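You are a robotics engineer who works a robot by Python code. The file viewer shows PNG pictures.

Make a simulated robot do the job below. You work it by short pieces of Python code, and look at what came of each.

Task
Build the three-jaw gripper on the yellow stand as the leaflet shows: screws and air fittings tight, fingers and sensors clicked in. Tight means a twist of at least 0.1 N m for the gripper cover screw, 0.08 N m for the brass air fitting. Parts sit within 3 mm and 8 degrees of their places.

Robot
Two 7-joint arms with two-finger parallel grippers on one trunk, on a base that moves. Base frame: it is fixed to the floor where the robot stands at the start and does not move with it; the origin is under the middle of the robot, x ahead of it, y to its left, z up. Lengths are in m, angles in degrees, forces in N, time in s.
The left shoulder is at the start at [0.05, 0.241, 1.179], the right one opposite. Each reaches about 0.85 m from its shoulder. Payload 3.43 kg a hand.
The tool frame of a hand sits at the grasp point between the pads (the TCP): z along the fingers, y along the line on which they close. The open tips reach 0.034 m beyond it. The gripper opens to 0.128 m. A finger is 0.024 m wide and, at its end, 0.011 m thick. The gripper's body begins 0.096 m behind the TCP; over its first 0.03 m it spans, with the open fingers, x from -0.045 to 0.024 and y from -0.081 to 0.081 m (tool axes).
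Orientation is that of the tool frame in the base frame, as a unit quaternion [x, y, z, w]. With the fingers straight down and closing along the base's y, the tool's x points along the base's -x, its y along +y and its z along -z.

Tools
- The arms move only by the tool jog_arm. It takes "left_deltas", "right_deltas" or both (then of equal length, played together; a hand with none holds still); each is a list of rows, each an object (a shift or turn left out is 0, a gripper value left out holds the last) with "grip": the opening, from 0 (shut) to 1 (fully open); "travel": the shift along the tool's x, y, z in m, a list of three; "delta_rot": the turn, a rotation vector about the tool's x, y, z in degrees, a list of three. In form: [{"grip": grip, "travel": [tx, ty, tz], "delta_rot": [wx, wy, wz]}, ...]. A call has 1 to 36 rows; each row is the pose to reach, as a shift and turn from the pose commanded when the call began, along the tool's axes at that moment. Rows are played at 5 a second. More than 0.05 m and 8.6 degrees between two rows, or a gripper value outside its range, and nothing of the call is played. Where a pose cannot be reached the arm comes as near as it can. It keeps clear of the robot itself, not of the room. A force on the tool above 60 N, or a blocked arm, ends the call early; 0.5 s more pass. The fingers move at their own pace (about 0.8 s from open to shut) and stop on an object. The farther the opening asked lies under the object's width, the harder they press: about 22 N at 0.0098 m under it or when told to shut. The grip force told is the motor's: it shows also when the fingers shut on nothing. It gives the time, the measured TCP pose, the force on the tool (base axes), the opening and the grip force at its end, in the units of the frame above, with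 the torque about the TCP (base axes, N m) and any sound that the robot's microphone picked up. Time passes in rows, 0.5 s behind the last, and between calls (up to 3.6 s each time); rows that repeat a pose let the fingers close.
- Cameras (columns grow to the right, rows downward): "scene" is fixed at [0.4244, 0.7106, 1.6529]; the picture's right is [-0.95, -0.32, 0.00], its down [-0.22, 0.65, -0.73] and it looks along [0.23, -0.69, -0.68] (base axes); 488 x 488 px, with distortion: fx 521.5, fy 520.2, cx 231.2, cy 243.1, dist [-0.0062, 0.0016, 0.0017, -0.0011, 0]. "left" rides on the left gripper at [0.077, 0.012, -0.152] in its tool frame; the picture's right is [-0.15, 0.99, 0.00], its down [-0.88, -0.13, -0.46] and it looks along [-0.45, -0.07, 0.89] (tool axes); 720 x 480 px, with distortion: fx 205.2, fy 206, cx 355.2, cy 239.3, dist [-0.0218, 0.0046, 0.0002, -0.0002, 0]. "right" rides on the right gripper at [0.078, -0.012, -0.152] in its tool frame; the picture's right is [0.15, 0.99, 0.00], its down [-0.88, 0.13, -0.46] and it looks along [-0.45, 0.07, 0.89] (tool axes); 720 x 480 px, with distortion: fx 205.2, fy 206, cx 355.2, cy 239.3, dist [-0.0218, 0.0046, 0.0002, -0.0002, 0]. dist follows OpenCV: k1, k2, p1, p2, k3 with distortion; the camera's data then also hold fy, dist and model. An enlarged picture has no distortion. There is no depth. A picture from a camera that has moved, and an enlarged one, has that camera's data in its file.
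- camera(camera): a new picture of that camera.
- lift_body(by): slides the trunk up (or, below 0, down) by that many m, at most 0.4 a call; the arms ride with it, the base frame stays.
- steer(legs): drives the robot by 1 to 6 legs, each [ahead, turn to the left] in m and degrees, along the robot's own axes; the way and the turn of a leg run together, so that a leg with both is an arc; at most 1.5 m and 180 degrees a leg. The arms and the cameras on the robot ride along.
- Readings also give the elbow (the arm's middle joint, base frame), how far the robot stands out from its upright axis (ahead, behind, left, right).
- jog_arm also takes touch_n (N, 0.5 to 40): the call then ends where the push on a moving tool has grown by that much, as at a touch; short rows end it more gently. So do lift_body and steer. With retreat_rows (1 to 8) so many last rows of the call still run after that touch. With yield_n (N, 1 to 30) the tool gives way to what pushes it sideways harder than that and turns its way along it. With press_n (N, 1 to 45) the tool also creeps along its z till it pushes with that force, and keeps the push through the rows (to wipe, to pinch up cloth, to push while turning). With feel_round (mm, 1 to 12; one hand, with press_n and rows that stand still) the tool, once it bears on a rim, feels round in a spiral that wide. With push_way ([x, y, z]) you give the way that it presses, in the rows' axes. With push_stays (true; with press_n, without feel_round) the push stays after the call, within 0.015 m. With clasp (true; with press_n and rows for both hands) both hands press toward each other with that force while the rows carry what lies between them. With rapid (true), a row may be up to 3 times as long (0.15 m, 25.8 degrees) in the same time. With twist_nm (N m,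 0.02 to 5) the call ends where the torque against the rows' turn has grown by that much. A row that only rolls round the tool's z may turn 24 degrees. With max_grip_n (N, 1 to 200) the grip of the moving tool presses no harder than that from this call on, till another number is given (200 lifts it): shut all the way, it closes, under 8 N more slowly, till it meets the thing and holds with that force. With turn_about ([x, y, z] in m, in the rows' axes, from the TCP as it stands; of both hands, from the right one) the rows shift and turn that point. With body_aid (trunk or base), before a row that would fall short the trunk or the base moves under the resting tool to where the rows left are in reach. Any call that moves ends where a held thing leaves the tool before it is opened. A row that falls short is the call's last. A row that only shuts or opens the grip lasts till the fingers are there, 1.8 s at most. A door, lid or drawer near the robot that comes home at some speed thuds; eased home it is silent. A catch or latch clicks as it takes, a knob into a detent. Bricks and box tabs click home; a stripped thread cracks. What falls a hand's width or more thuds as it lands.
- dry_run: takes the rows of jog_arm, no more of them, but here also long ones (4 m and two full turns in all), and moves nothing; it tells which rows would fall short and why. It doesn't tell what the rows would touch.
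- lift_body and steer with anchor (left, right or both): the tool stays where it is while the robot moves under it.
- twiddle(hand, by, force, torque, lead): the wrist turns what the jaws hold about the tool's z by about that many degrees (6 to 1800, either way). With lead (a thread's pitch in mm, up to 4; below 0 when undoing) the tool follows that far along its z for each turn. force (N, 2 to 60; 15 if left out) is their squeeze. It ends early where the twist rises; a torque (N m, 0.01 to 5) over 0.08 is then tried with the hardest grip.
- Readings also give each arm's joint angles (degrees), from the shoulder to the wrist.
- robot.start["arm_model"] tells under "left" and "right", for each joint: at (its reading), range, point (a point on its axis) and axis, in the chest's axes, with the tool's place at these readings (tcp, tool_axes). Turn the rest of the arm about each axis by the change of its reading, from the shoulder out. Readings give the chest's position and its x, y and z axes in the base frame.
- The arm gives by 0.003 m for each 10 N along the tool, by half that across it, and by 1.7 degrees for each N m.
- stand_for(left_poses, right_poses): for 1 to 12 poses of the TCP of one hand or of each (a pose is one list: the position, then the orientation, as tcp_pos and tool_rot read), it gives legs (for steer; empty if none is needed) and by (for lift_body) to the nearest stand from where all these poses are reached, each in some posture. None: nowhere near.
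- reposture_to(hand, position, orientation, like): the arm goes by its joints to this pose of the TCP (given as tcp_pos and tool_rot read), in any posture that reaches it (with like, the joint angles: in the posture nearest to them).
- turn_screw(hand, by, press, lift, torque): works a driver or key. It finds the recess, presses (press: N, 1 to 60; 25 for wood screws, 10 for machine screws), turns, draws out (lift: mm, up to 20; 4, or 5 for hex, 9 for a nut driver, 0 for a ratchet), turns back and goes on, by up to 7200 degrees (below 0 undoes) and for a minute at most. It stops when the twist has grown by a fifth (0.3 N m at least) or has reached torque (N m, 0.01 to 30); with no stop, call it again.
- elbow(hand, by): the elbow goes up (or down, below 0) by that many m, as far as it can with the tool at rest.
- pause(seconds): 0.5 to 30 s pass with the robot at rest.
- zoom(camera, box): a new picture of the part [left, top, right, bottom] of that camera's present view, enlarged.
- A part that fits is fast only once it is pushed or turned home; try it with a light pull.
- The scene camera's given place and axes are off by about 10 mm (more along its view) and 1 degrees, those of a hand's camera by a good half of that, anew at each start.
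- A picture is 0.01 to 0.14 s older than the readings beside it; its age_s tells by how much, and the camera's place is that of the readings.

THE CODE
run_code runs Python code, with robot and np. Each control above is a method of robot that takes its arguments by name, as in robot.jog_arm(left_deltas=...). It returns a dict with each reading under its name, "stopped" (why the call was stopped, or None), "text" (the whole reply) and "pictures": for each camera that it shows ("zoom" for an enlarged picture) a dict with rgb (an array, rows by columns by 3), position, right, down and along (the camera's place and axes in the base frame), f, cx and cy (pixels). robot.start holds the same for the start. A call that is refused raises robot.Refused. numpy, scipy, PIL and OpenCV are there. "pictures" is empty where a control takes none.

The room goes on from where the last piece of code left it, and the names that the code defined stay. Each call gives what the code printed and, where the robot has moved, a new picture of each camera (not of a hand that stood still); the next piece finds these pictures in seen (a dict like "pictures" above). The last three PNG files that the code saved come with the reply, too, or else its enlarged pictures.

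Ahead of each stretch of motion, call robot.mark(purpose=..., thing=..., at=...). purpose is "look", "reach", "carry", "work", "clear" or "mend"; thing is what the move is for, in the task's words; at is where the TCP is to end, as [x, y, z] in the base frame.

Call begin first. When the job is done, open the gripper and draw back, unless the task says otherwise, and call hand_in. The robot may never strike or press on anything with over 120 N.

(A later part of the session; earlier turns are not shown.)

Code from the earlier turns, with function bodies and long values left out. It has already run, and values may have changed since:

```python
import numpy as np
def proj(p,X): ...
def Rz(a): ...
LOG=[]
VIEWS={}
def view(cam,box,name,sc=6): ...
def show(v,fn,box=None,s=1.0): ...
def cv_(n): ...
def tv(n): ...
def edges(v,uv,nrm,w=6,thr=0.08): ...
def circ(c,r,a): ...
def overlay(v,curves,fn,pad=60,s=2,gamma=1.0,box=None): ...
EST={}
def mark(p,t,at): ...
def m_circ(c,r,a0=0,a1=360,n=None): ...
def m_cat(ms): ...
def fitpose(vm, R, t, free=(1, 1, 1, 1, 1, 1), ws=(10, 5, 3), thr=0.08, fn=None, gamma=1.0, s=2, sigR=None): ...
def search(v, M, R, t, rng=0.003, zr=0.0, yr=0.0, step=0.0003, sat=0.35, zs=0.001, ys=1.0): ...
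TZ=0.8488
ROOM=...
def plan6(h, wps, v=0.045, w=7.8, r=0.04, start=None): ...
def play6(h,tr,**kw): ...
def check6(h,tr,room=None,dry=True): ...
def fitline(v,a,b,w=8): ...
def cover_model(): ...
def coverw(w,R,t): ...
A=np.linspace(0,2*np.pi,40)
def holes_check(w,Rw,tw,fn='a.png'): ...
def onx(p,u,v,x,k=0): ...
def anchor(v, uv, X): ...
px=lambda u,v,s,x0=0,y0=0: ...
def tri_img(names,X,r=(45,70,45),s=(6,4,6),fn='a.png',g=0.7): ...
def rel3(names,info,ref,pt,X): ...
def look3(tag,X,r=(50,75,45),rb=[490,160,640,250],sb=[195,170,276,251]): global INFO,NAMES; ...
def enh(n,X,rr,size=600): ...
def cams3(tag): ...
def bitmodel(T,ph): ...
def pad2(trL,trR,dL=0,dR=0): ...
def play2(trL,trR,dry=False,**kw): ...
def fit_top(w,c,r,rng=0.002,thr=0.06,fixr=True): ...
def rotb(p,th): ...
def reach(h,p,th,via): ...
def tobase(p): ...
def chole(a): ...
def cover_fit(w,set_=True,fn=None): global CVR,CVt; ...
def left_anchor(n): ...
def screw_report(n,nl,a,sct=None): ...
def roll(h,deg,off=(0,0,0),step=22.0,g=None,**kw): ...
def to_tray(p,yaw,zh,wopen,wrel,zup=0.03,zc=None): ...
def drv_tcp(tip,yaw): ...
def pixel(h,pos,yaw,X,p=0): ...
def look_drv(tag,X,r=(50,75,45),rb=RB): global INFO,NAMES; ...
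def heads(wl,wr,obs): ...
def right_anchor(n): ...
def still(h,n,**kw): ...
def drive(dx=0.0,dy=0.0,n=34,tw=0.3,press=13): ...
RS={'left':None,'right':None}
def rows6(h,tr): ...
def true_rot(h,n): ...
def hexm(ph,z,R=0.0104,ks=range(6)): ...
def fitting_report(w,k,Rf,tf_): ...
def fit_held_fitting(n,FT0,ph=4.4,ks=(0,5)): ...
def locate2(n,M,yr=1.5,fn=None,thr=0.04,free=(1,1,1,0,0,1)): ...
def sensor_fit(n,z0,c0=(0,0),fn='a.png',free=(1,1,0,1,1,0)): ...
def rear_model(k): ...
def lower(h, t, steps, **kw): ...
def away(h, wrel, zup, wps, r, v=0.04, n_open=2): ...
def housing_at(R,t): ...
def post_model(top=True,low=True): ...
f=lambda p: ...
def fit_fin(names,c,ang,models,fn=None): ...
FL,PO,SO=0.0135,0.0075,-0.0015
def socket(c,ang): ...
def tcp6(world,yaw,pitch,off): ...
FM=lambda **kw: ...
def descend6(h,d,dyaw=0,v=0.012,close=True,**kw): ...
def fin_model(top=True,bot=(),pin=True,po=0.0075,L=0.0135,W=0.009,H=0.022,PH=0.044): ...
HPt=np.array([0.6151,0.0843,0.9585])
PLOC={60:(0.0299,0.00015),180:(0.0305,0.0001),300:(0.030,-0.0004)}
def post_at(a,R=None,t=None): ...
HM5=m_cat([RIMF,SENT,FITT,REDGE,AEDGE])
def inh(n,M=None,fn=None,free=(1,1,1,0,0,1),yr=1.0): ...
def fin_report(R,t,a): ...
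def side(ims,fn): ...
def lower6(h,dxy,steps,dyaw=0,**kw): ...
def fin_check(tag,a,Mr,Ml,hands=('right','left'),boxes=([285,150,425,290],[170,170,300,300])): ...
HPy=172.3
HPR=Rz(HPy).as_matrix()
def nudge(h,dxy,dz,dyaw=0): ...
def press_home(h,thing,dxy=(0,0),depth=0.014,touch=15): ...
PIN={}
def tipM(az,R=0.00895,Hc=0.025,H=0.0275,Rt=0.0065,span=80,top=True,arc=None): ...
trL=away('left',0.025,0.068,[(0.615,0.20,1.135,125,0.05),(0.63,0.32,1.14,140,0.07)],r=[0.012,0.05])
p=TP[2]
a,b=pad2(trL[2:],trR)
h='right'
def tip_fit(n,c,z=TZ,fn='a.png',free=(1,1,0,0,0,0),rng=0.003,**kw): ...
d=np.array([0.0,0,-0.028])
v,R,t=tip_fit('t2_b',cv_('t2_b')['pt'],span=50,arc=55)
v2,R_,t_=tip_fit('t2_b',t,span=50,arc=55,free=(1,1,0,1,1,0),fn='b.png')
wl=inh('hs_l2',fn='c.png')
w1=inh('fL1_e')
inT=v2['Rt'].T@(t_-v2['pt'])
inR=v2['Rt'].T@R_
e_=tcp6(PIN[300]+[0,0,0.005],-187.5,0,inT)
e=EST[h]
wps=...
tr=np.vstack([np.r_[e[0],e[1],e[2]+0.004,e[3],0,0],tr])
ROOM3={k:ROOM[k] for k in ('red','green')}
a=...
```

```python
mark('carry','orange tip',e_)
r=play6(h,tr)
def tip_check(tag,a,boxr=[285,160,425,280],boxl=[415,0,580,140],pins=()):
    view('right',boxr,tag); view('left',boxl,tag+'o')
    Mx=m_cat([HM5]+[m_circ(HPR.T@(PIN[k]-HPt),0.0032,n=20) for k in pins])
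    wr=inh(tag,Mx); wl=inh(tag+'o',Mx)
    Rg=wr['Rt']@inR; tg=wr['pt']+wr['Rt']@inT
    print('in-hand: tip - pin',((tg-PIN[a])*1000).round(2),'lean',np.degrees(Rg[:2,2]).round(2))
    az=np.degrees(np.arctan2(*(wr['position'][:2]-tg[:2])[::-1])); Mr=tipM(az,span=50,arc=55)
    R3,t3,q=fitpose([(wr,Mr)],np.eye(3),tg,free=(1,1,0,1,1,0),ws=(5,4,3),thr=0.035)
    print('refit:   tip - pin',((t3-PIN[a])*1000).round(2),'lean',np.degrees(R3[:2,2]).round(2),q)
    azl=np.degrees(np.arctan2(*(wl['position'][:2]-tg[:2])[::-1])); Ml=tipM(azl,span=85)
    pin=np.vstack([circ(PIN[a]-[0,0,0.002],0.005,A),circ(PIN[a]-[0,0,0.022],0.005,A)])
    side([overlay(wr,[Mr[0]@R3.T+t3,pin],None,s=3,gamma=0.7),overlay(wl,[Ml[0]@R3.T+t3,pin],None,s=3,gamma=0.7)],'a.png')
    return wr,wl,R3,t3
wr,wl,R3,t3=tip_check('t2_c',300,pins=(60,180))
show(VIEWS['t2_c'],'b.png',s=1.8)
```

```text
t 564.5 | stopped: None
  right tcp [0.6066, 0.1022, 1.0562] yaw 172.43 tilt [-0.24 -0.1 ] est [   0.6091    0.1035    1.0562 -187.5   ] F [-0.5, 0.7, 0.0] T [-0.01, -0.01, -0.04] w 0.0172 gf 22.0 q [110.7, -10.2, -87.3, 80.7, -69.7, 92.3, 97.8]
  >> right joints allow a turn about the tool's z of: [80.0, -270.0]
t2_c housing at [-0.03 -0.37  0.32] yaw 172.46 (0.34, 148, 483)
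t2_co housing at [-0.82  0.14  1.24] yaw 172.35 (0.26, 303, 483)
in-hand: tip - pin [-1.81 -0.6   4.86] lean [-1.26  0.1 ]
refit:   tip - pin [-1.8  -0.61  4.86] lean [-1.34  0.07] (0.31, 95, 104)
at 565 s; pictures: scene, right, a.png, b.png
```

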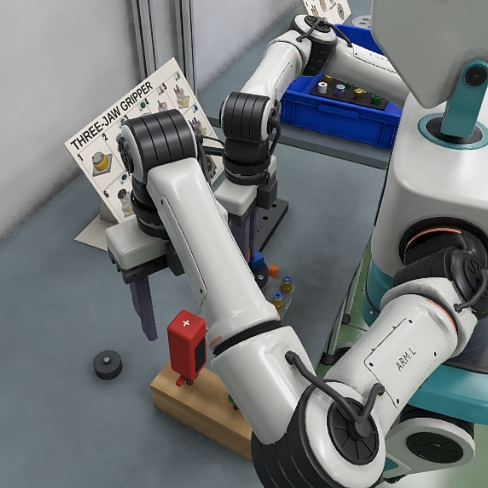

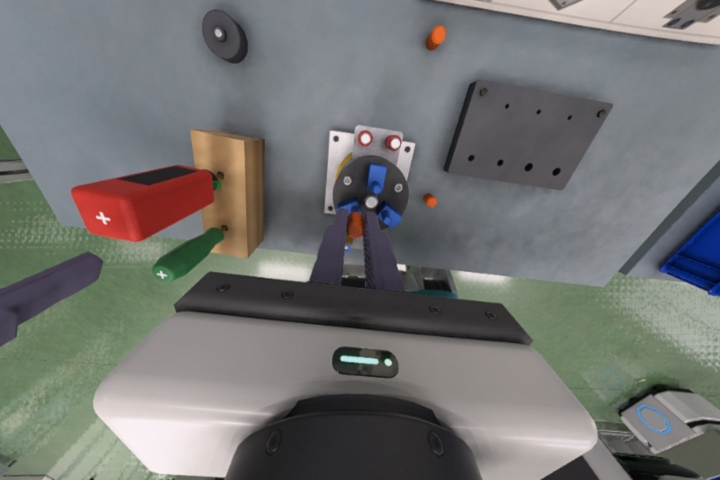

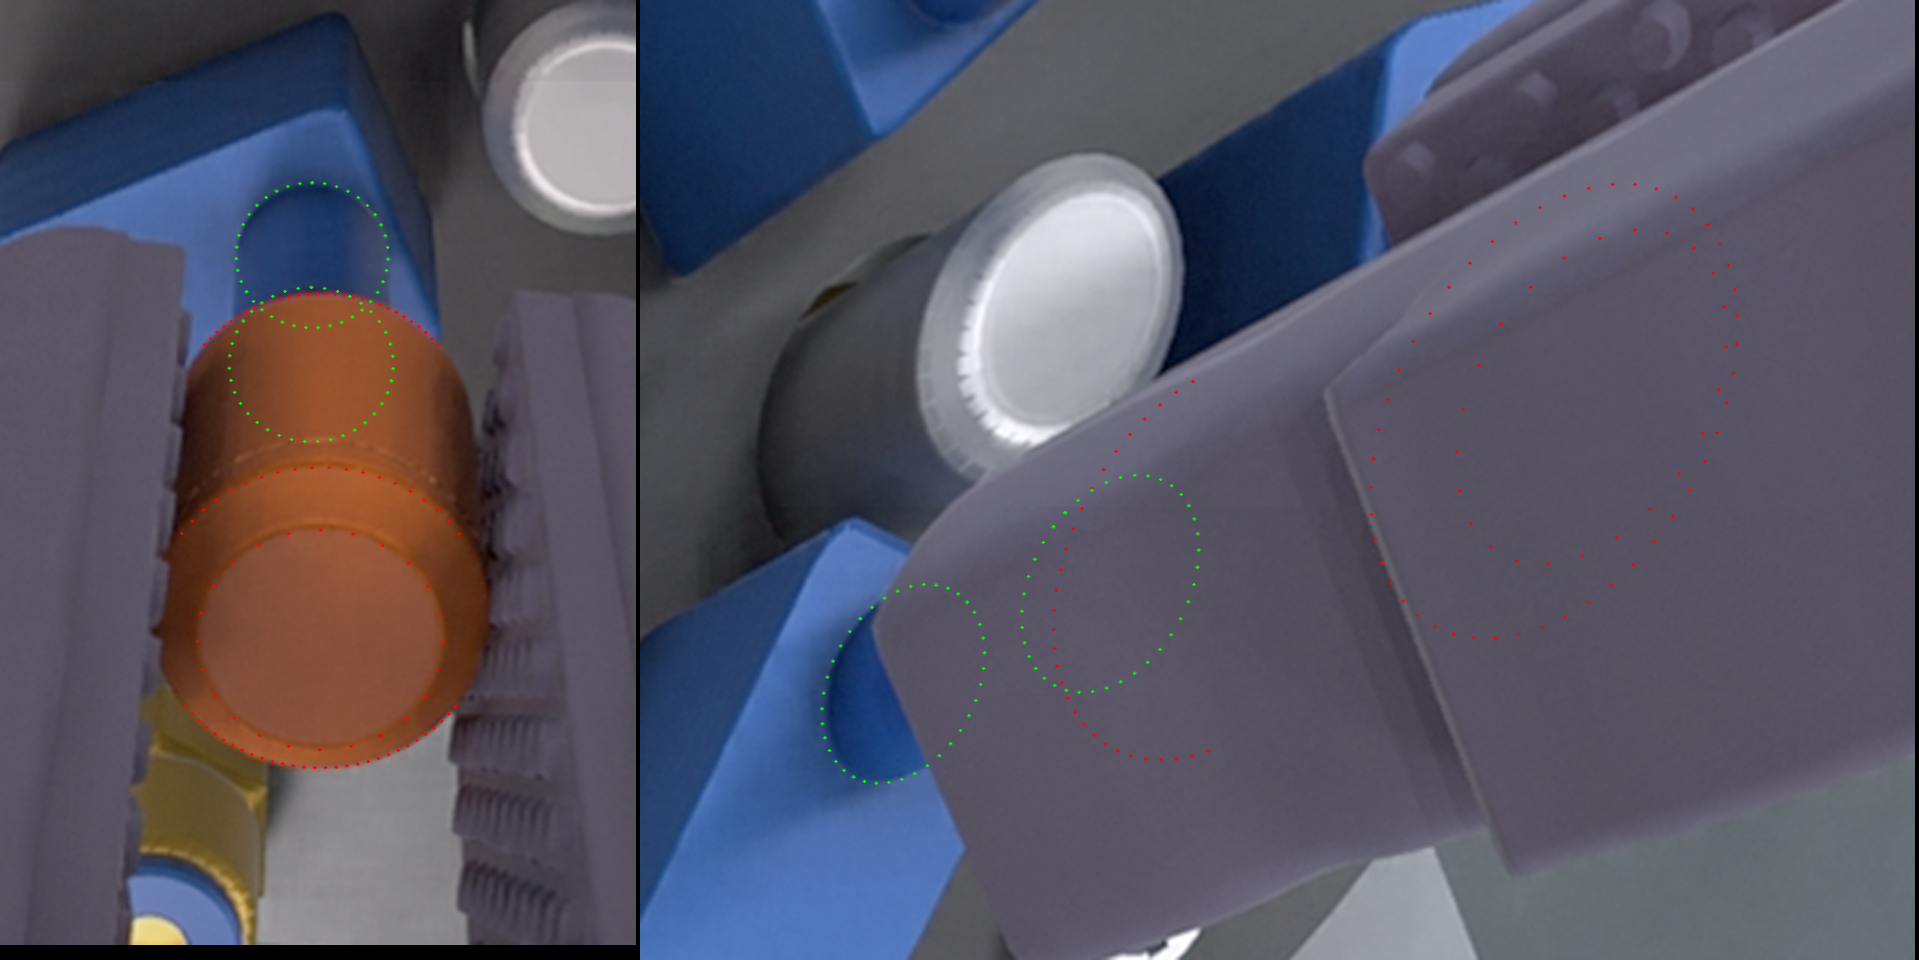

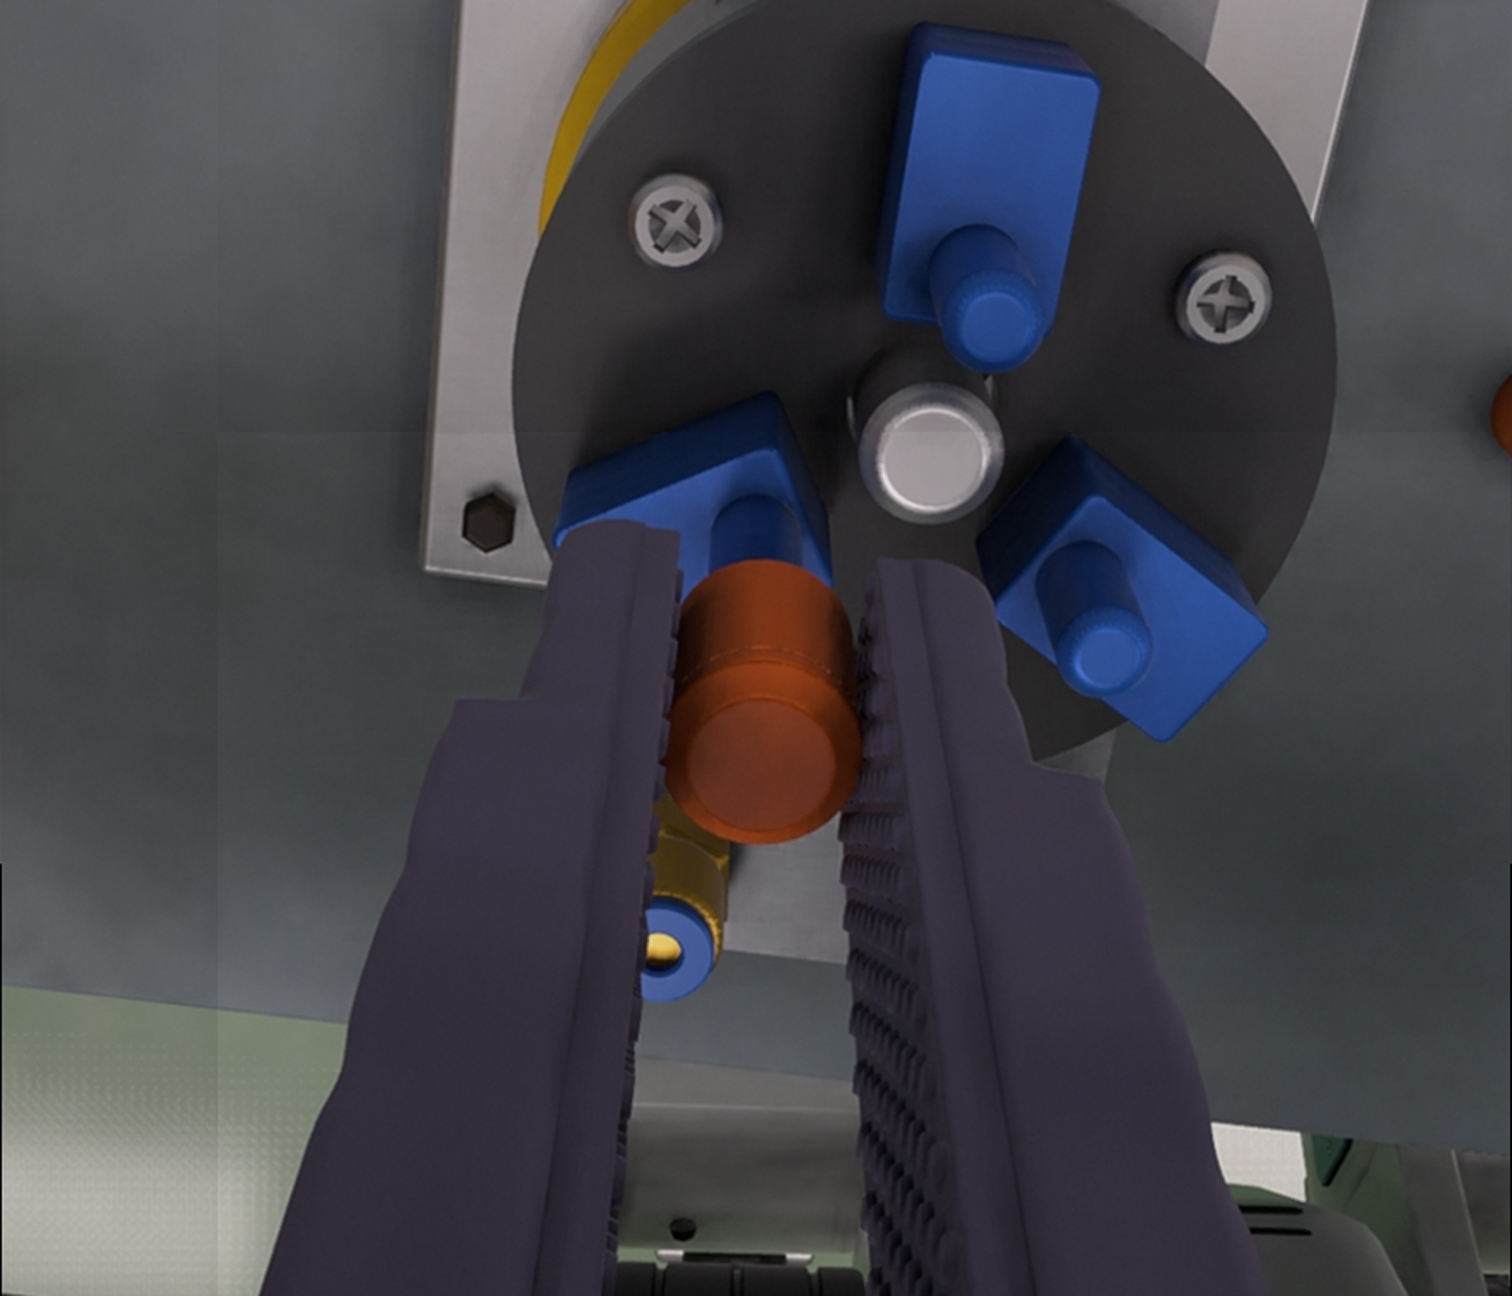

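```python
e=EST[h]; dxy=(0.0014+0.0007,0.0004); dz=0.0034
mark('carry','orange tip',e[:3]+[dxy[0],dxy[1],-0.027])
r=play6(h,np.array([[e[0]+dxy[0]*f_,e[1]+dxy[1]*f_,e[2]-dz*k,e[3],0,-1.0*f_] for f_,k in ((0.5,0.25),(0.9,0.62),(1,0.92),(1,1))]))
BR=[300,125,440,270]
wr,wl,R3,t3=tip_check('t2_d',300,boxr=BR,pins=(60,180))
```

```text
t 565.8 | stopped: None
  right tcp [0.6091, 0.1019, 1.052] yaw 172.43 tilt [-0.67  0.27] est [   0.6112    0.1039    1.0528 -187.5   ] F [-0.1, -1.0, -1.2] T [-0.02, 0.01, 0.01] w 0.0172 gf 21.9 q [109.9, -9.9, -87.6, 80.4, -69.7, 91.9, 97.1]
  >> right joints allow a turn about the tool's z of: [80.0, -270.0]
t2_d housing at [0.01 0.27 1.07] yaw 172.31 (0.34, 252, 483)
t2_do housing at [-0.72  0.01  1.12] yaw 172.34 (0.24, 293, 483)
in-hand: tip - pin [ 0.64 -0.77  0.45] lean [-0.59 -0.36]
refit:   tip - pin [ 0.71 -0.88  0.45] lean [-0.77 -0.16] (0.26, 93, 104)
at 566 s; pictures: scene, right, a.png
```

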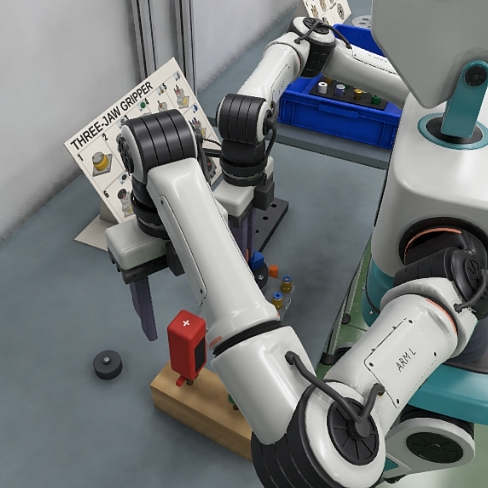

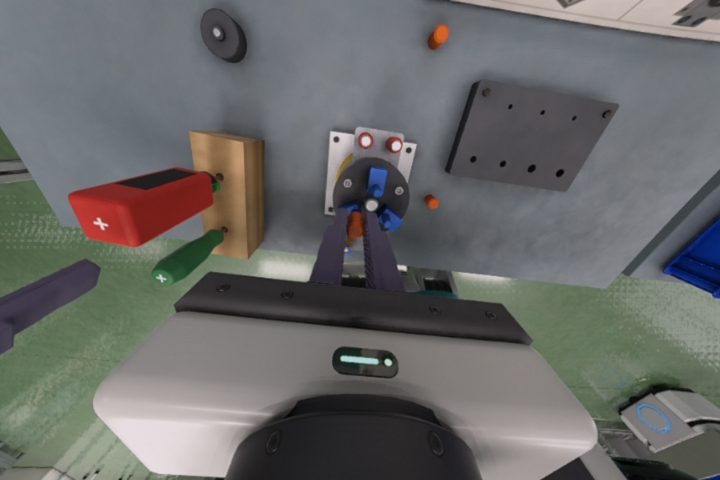

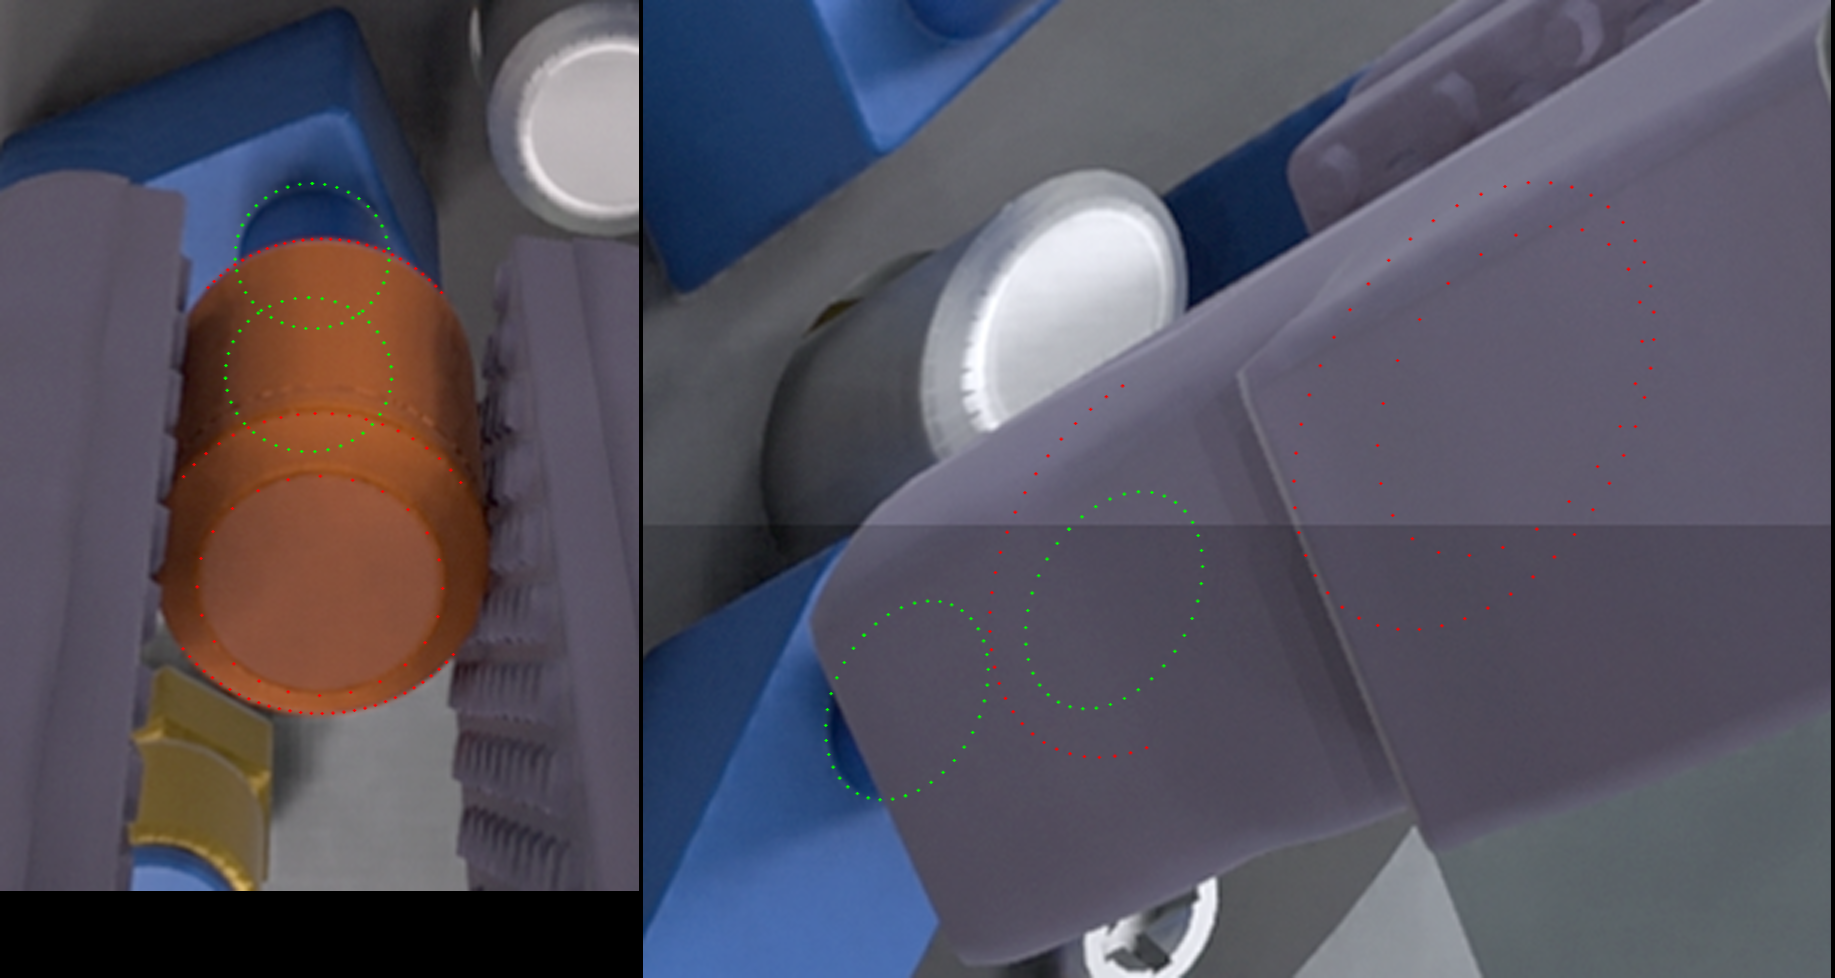

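```python
mark('carry','orange tip',EST[h][:3]+[-0.0004,0.0005,-0.0225])
r=lower6(h,(-0.0004,0.0005),[0.0008,0.0018,0.003,0.0045,0.0065,0.009,0.012,0.015,0.0175,0.019],touch_n=5)
wr,wl,R3,t3=tip_check('t2_e',300,boxr=BR,pins=(60,180))
```

```text
t 567.6 | stopped: stopped in row 7 (right hand): the force on the tool changed by as much as was asked; the commanded pose now lies on the row's line, as far along as the tool got
  right tcp [0.6099, 0.1027, 1.0479] yaw 172.43 tilt [-0.68  0.16] est [   0.6108    0.1044    1.0479 -187.5   ] F [0.3, -0.2, 1.2] T [0.03, -0.01, 0.02] w 0.0172 gf 21.7 q [109.6, -10.0, -87.9, 80.6, -70.0, 91.5, 97.2]
  >> right joints allow a turn about the tool's z of: [80.0, -270.0]
  >> stopped in row 7 (right hand): the force on the tool changed by as much as was asked; the commanded pose now lies on the row's line, as far along as the tool got
t2_e housing at [0.11 0.34 0.68] yaw 172.33 (0.37, 267, 483)
t2_eo housing at [-0.85  0.04  1.31] yaw 172.35 (0.26, 287, 483)
in-hand: tip - pin [ 0.35 -0.23 -3.7 ] lean [-0.57 -0.3 ]
refit:   tip - pin [ 0.42 -0.33 -3.7 ] lean [-0.75 -0.09] (0.3, 94, 104)
at 568 s; pictures: scene, right, a.png
```

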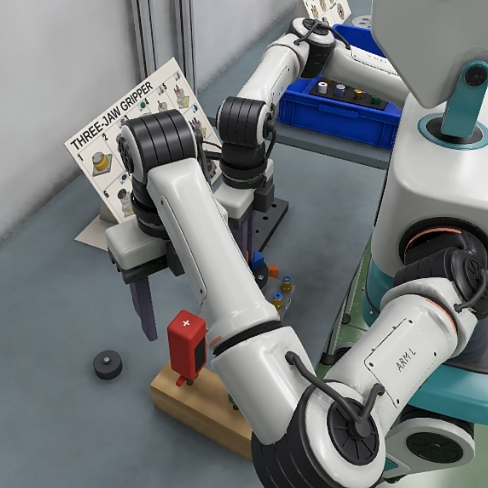

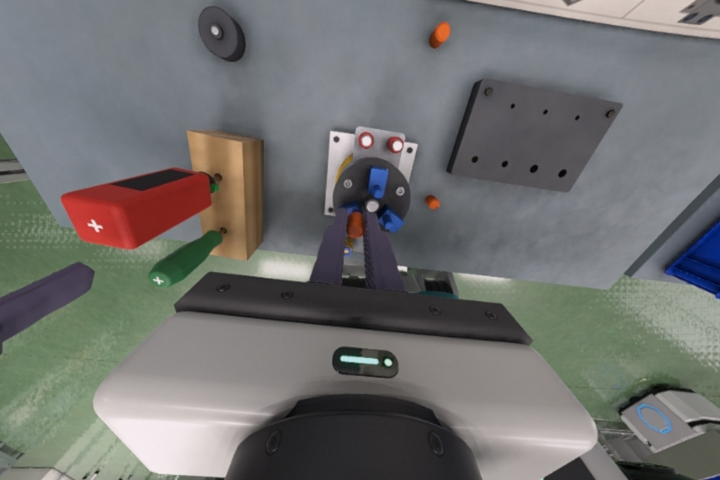

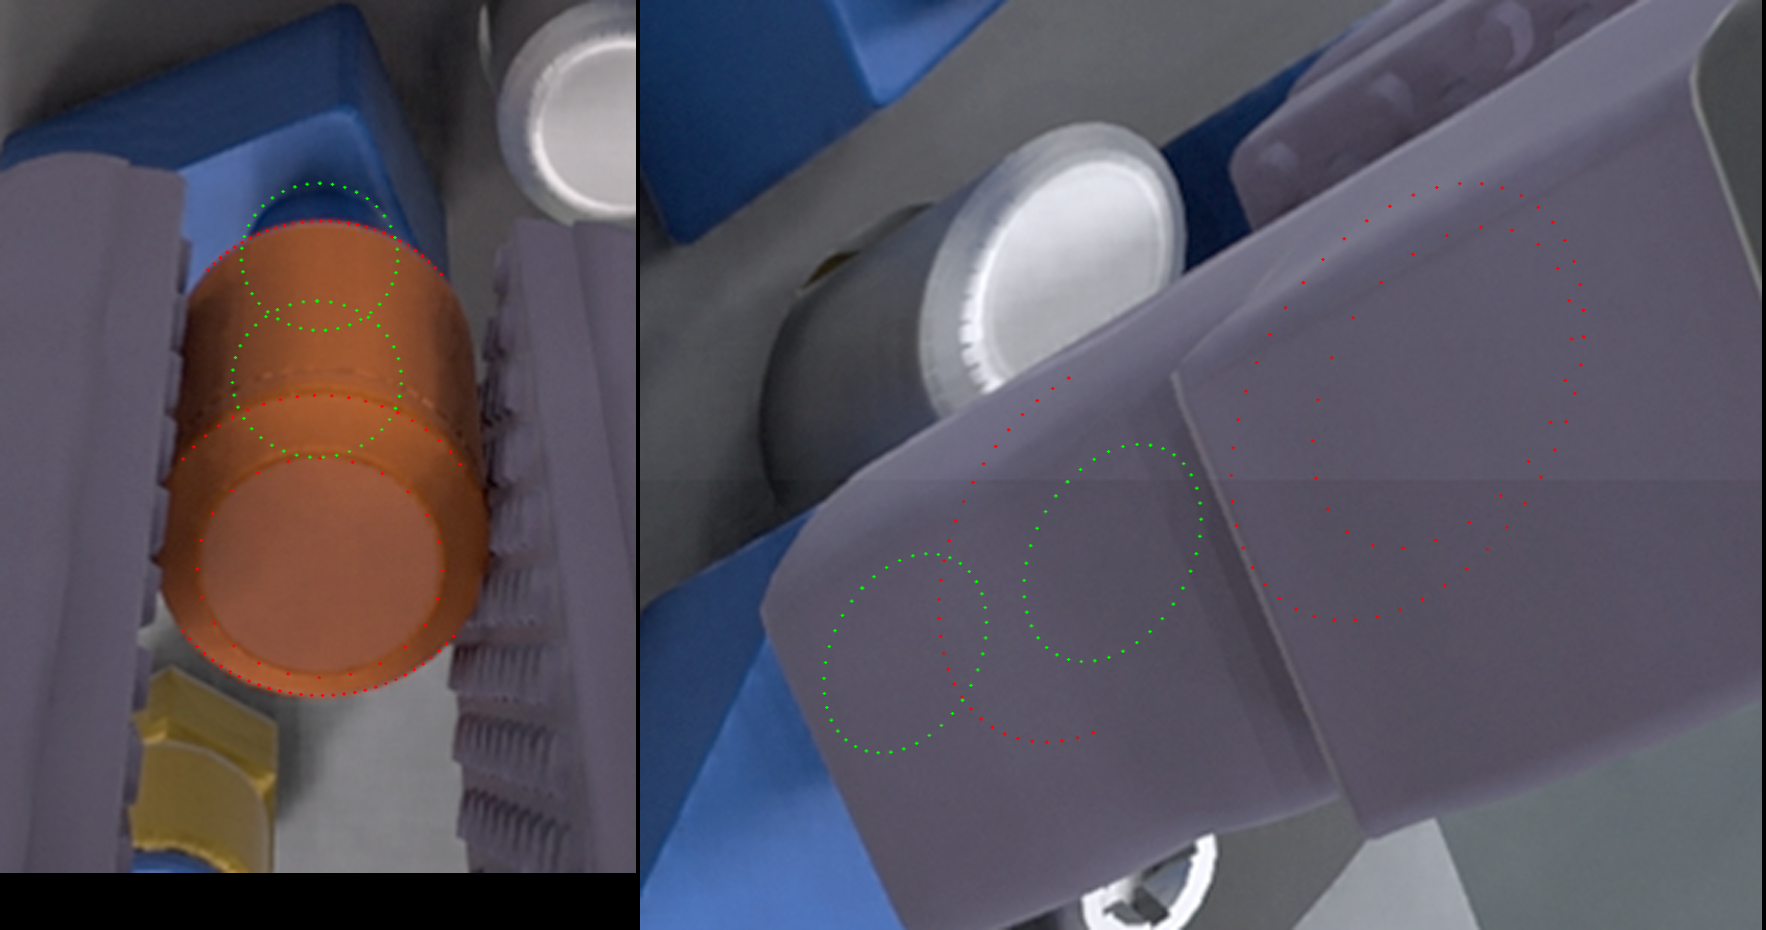

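```python
mark('work','orange tip',EST[h][:3]+[-0.0002,0.0002,-0.0183])
r=lower6(h,(-0.0002,0.0002),[0.001,0.0025,0.004,0.006,0.008,0.010,0.012,0.014,0.016,0.0175,0.019,0.0202,0.0214,0.0226,0.0238,0.025,0.0262,0.0274,0.0286],touch_n=15)
wr,wl,R3,t3=tip_check('t2_f',300,boxr=BR,pins=(60,180))
```

```text
t 569.4 | stopped: stopped in row 6 (right hand): the force on the tool changed by as much as was asked; the commanded pose now lies on the row's line, as far along as the tool got
  right tcp [0.6099, 0.103, 1.0478] yaw 172.43 tilt [-0.79  0.17] est [   0.6108    0.1044    1.0479 -187.5   ] F [-0.8, -0.4, 2.8] T [-0.05, 0.03, -0.02] w 0.0172 gf 21.9 q [109.6, -10.1, -87.9, 80.4, -70.0, 91.6, 97.1]
  >> right joints allow a turn about the tool's z of: [80.0, -270.0]
  >> stopped in row 6 (right hand): the force on the tool changed by as much as was asked; the commanded pose now lies on the row's line, as far along as the tool got
t2_f housing at [-0.06  0.28  0.6 ] yaw 172.33 (0.37, 262, 483)
t2_fo housing at [-0.7   0.06  1.25] yaw 172.33 (0.24, 288, 483)
in-hand: tip - pin [ 0.55  0.09 -3.71] lean [-0.56 -0.26]
refit:   tip - pin [ 0.61 -0.05 -3.71] lean [-0.74  0.01] (0.26, 95, 104)
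at 569 s; pictures: scene, a.png
```

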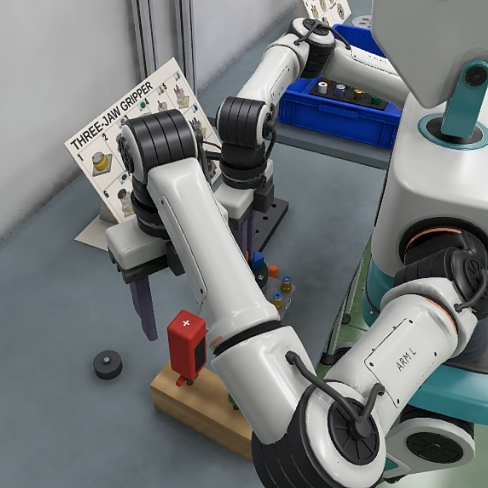

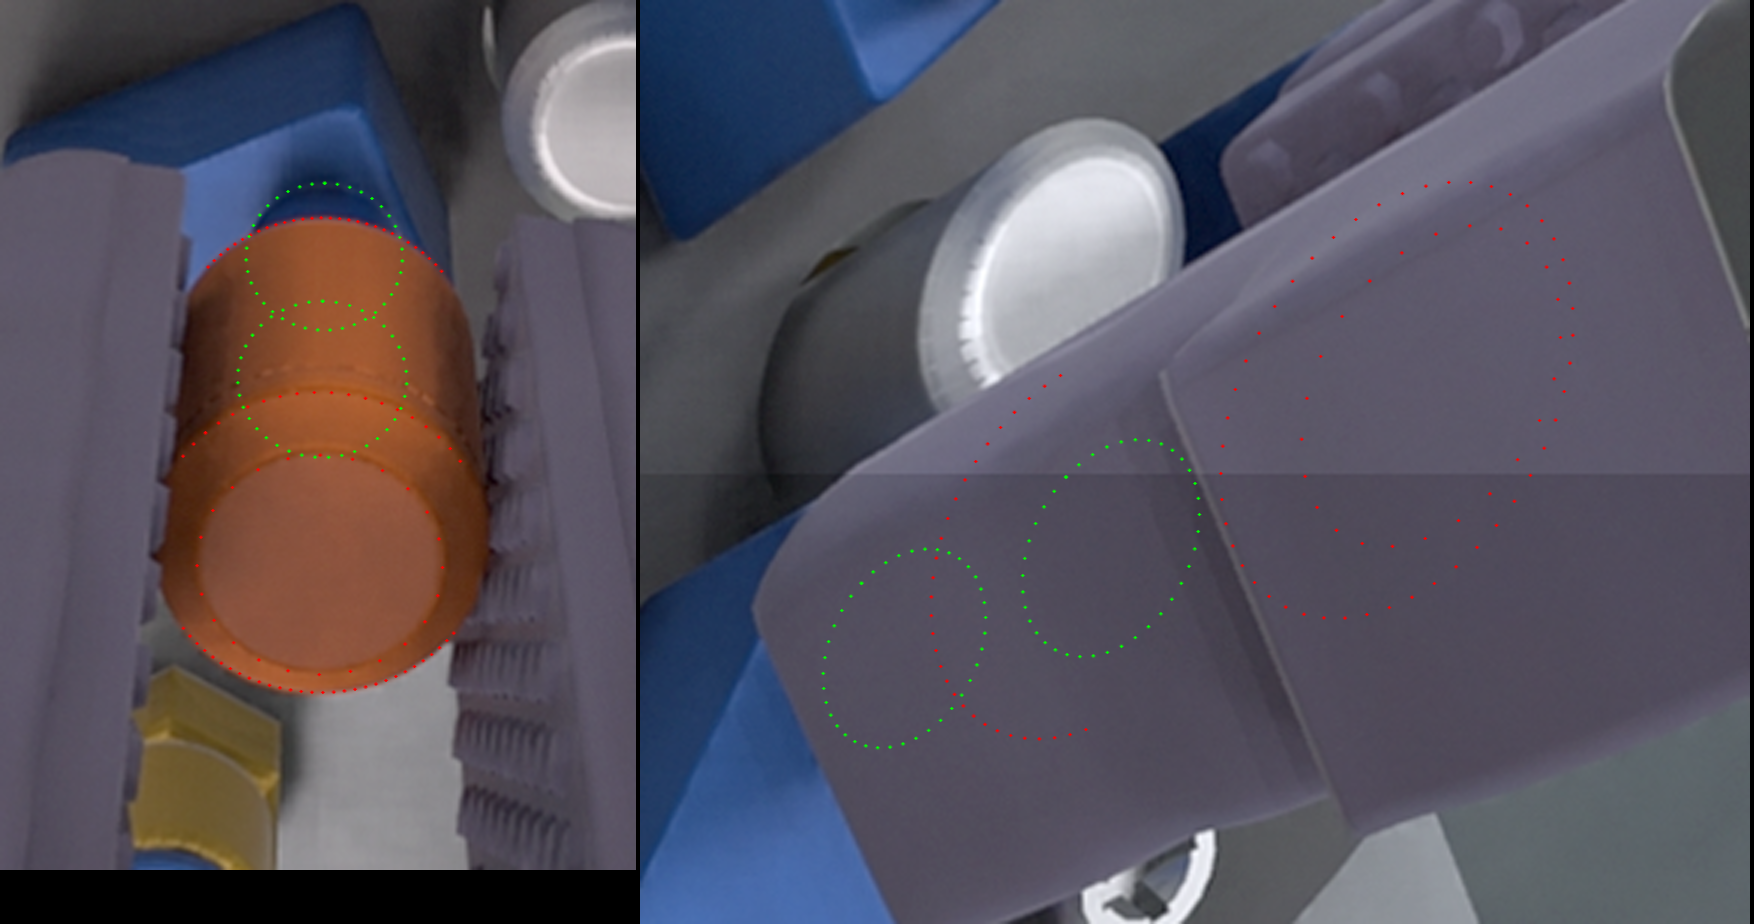

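```python
v=view('scene',[215,215,295,295],'t2_fs'); show(v,'b.png',s=3)
show(VIEWS['t2_f'],'c.png',box=[230,400,480,720],s=5)
wt=tv('t2_f')
M=tipM(0,span=50,arc=55)
Rq=np.diag([1,-1,-1.])
for R_ in (0.0089,0.00895,0.009):
    M=tipM(0,R=R_,span=50,arc=55,top=False)
    Rr,tt,q=fitpose([(wt,M)],Rq,inT,free=(1,1,1,1,1,0),ws=(4,3,2),thr=0.035); print(R_,tt.round(5),np.degrees(Rr[:2,2]).round(2),q)
print(inT)
print([ (l['time_s'],l['right_tcp_pos'],l['right_ft_force'],l['right_torque']) for l in LOG[-4:]])
```

```text
0.0089 [-0.0006  0.      0.0386] [-1.3  -0.22] (0.18, 77, 80)
0.00895 [-0.0009  0.0001  0.0394] [-1.4  -0.19] (0.19, 77, 80)
0.009 [-0.0013  0.0001  0.0403] [-1.5  -0.17] (0.2, 77, 80)
[-0.0013  0.      0.0403]
[(564.5, [0.6066, 0.1022, 1.0562], [-0.5, 0.7, 0.0], [-0.01, -0.01, -0.04]), (565.8, [0.6091, 0.1019, 1.052], [-0.1, -1.0, -1.2], [-0.02, 0.01, 0.01]), (567.6, [0.6099, 0.1027, 1.0479], [0.3, -0.2, 1.2], [0.03, -0.01, 0.02]), (569.4, [0.6099, 0.103, 1.0478], [-0.8, -0.4, 2.8], [-0.05, 0.03, -0.02])]
at 569 s; pictures: b.png, c.png
```

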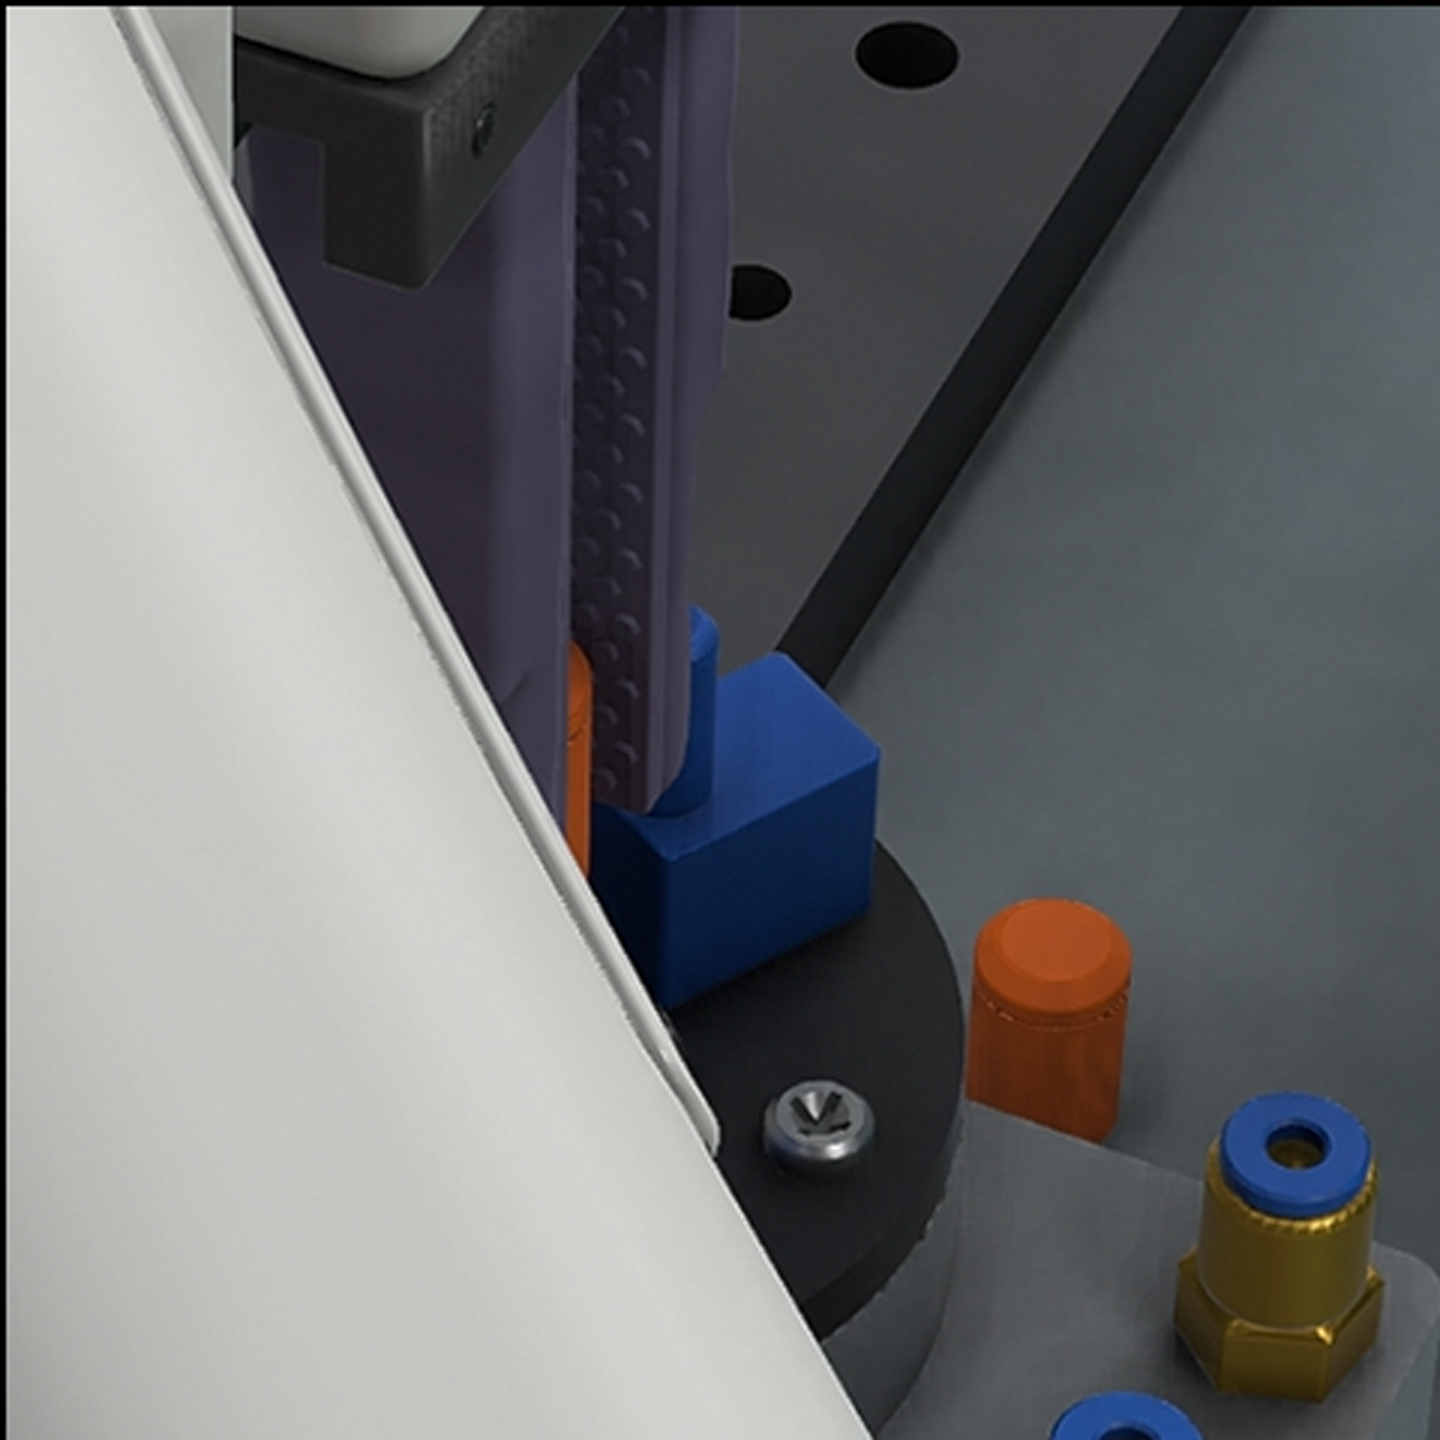

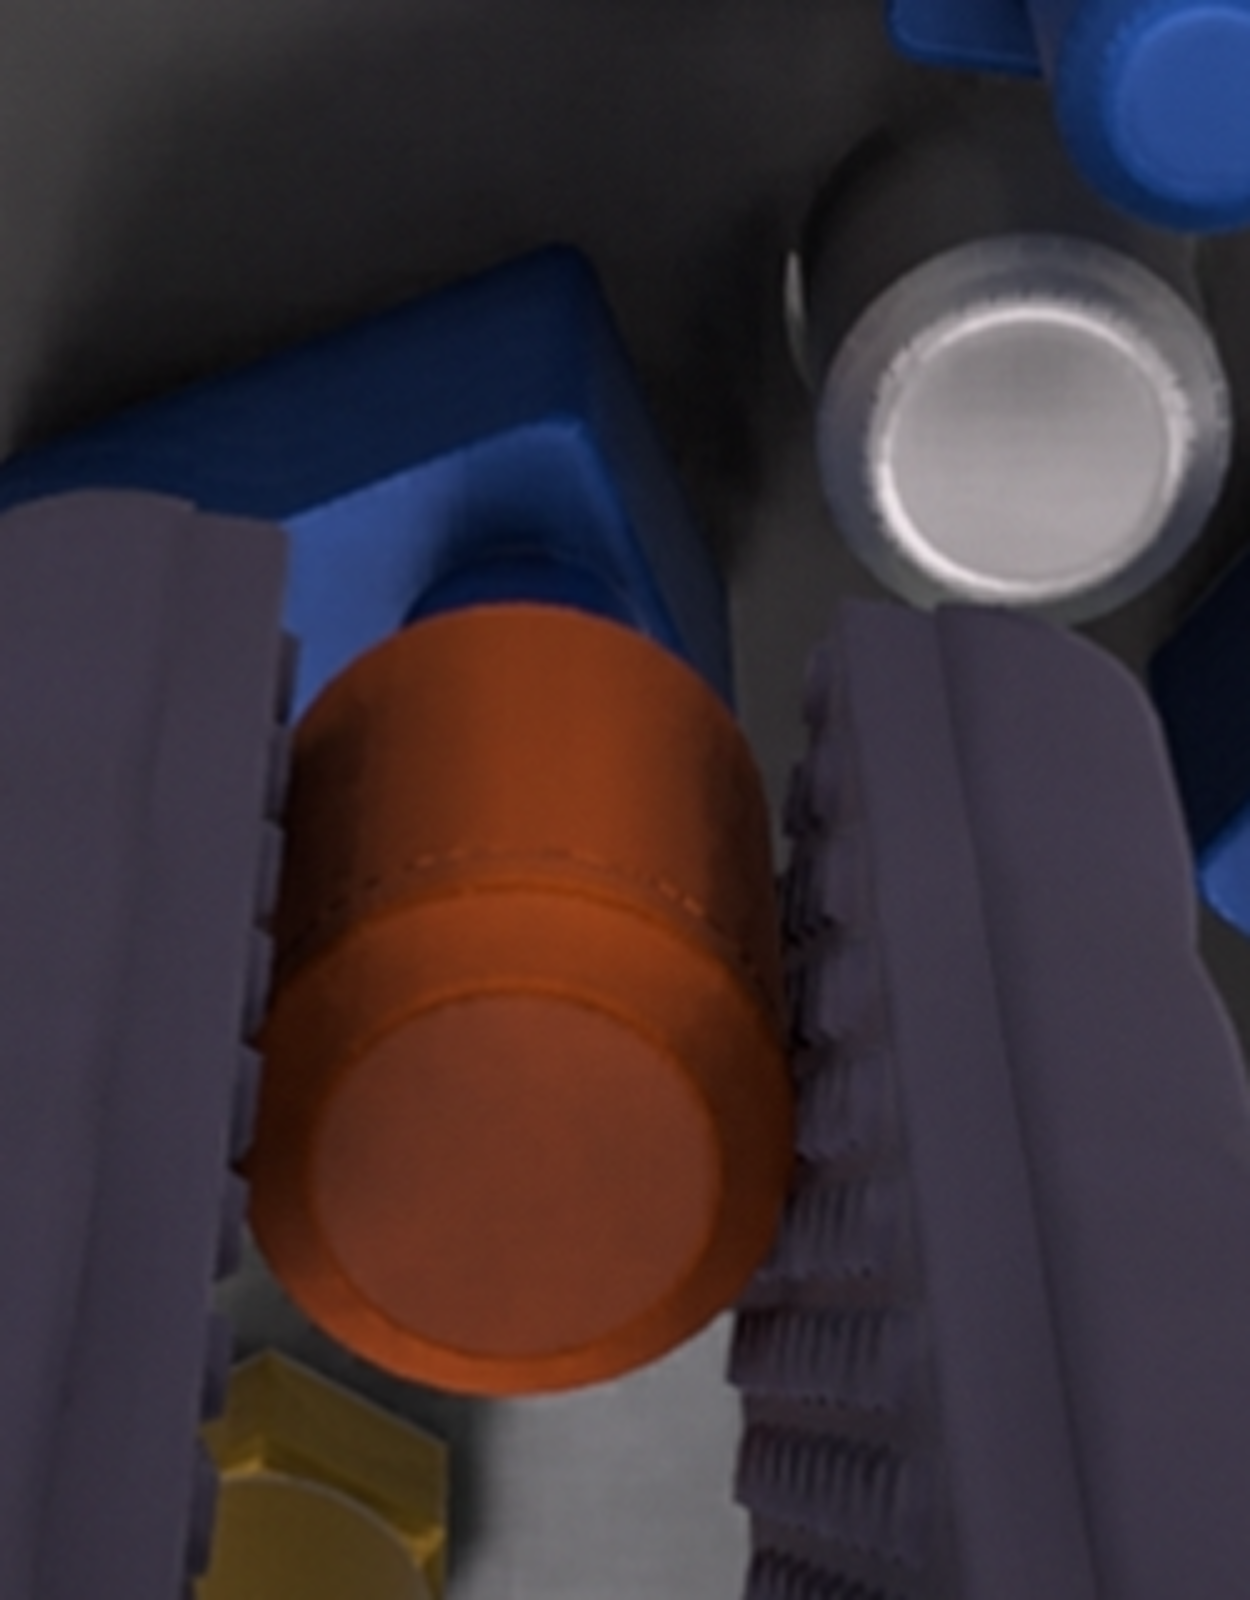

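```python
def fin_in_h(a,**kw):
    M=fin_model(**kw); R=Rz(a+180).as_matrix(); t=Rz(a).as_matrix()@np.array([PLOC[a][0]+SO,PLOC[a][1],0.0083]); return M[0]@R.T+t,M[1]@R.T
ws_=inh('t2_fs',m_cat([m_circ((-0.0006,0,0.008),0.048,-15,60,n=60),m_circ((0.078,0.022,0.0055),0.0076,n=40),m_circ((0.036,0,0.0126),0.0042,n=20),fin_in_h(60,top=(1,2),bot=(2,),pin=False)]),fn='b.png',free=(1,1,0,0,0,0),yr=0)
def flank(w,c,r,zs,side_):
    d=(np.array(c)-w['position'])[:2]; d/=np.linalg.norm(d); n=np.array([d[1],-d[0]])*side_
    return np.array([[c[0]+n[0]*r,c[1]+n[1]*r,z] for z in zs]),n
X,n_=flank(ws_,PIN[300],0.009,np.linspace(1.011,1.027,12),1)
uv=proj(ws_,X); e_,ok=edges(ws_,uv,np.tile([1.,0],(12,1)),8,0.05); print(n_,(e_-uv)[:,0].round(2),ok,'px/mm',ws_['f']/np.linalg.norm(PIN[300]-ws_['position'])/1000)
X2,n_=flank(ws_,PIN[60],0.005,np.linspace(0.992,1.006,12),1)
uv=proj(ws_,X2); e_,ok=edges(ws_,uv,np.tile([1.,0],(12,1)),8,0.05); print((e_-uv)[:,0].round(2),ok)
overlay(ws_,[X,X2],'c.png',s=6)
```

```text
t2_fs housing at [0.41 0.16 0.  ] yaw 172.30 (0.34, 122, 179)
[-0.9595 -0.2818] [-4.78 -4.7  -4.77 -4.91 -5.03 -5.09 -5.24 -5.57 -5.57 -5.5  -5.56 -5.6 ] [ True  True  True  True  True  True  True  True  True  True  True  True] px/mm 3.497346226562134
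[-1.15 -1.15 -1.11 -1.18 -1.4  -1.46 -1.48 -1.56 -1.44 -1.24 -1.8  -1.62] [ True  True  True  True  True  True  True  True  True  True  True  True]
at 569 s; pictures: b.png, c.png
```

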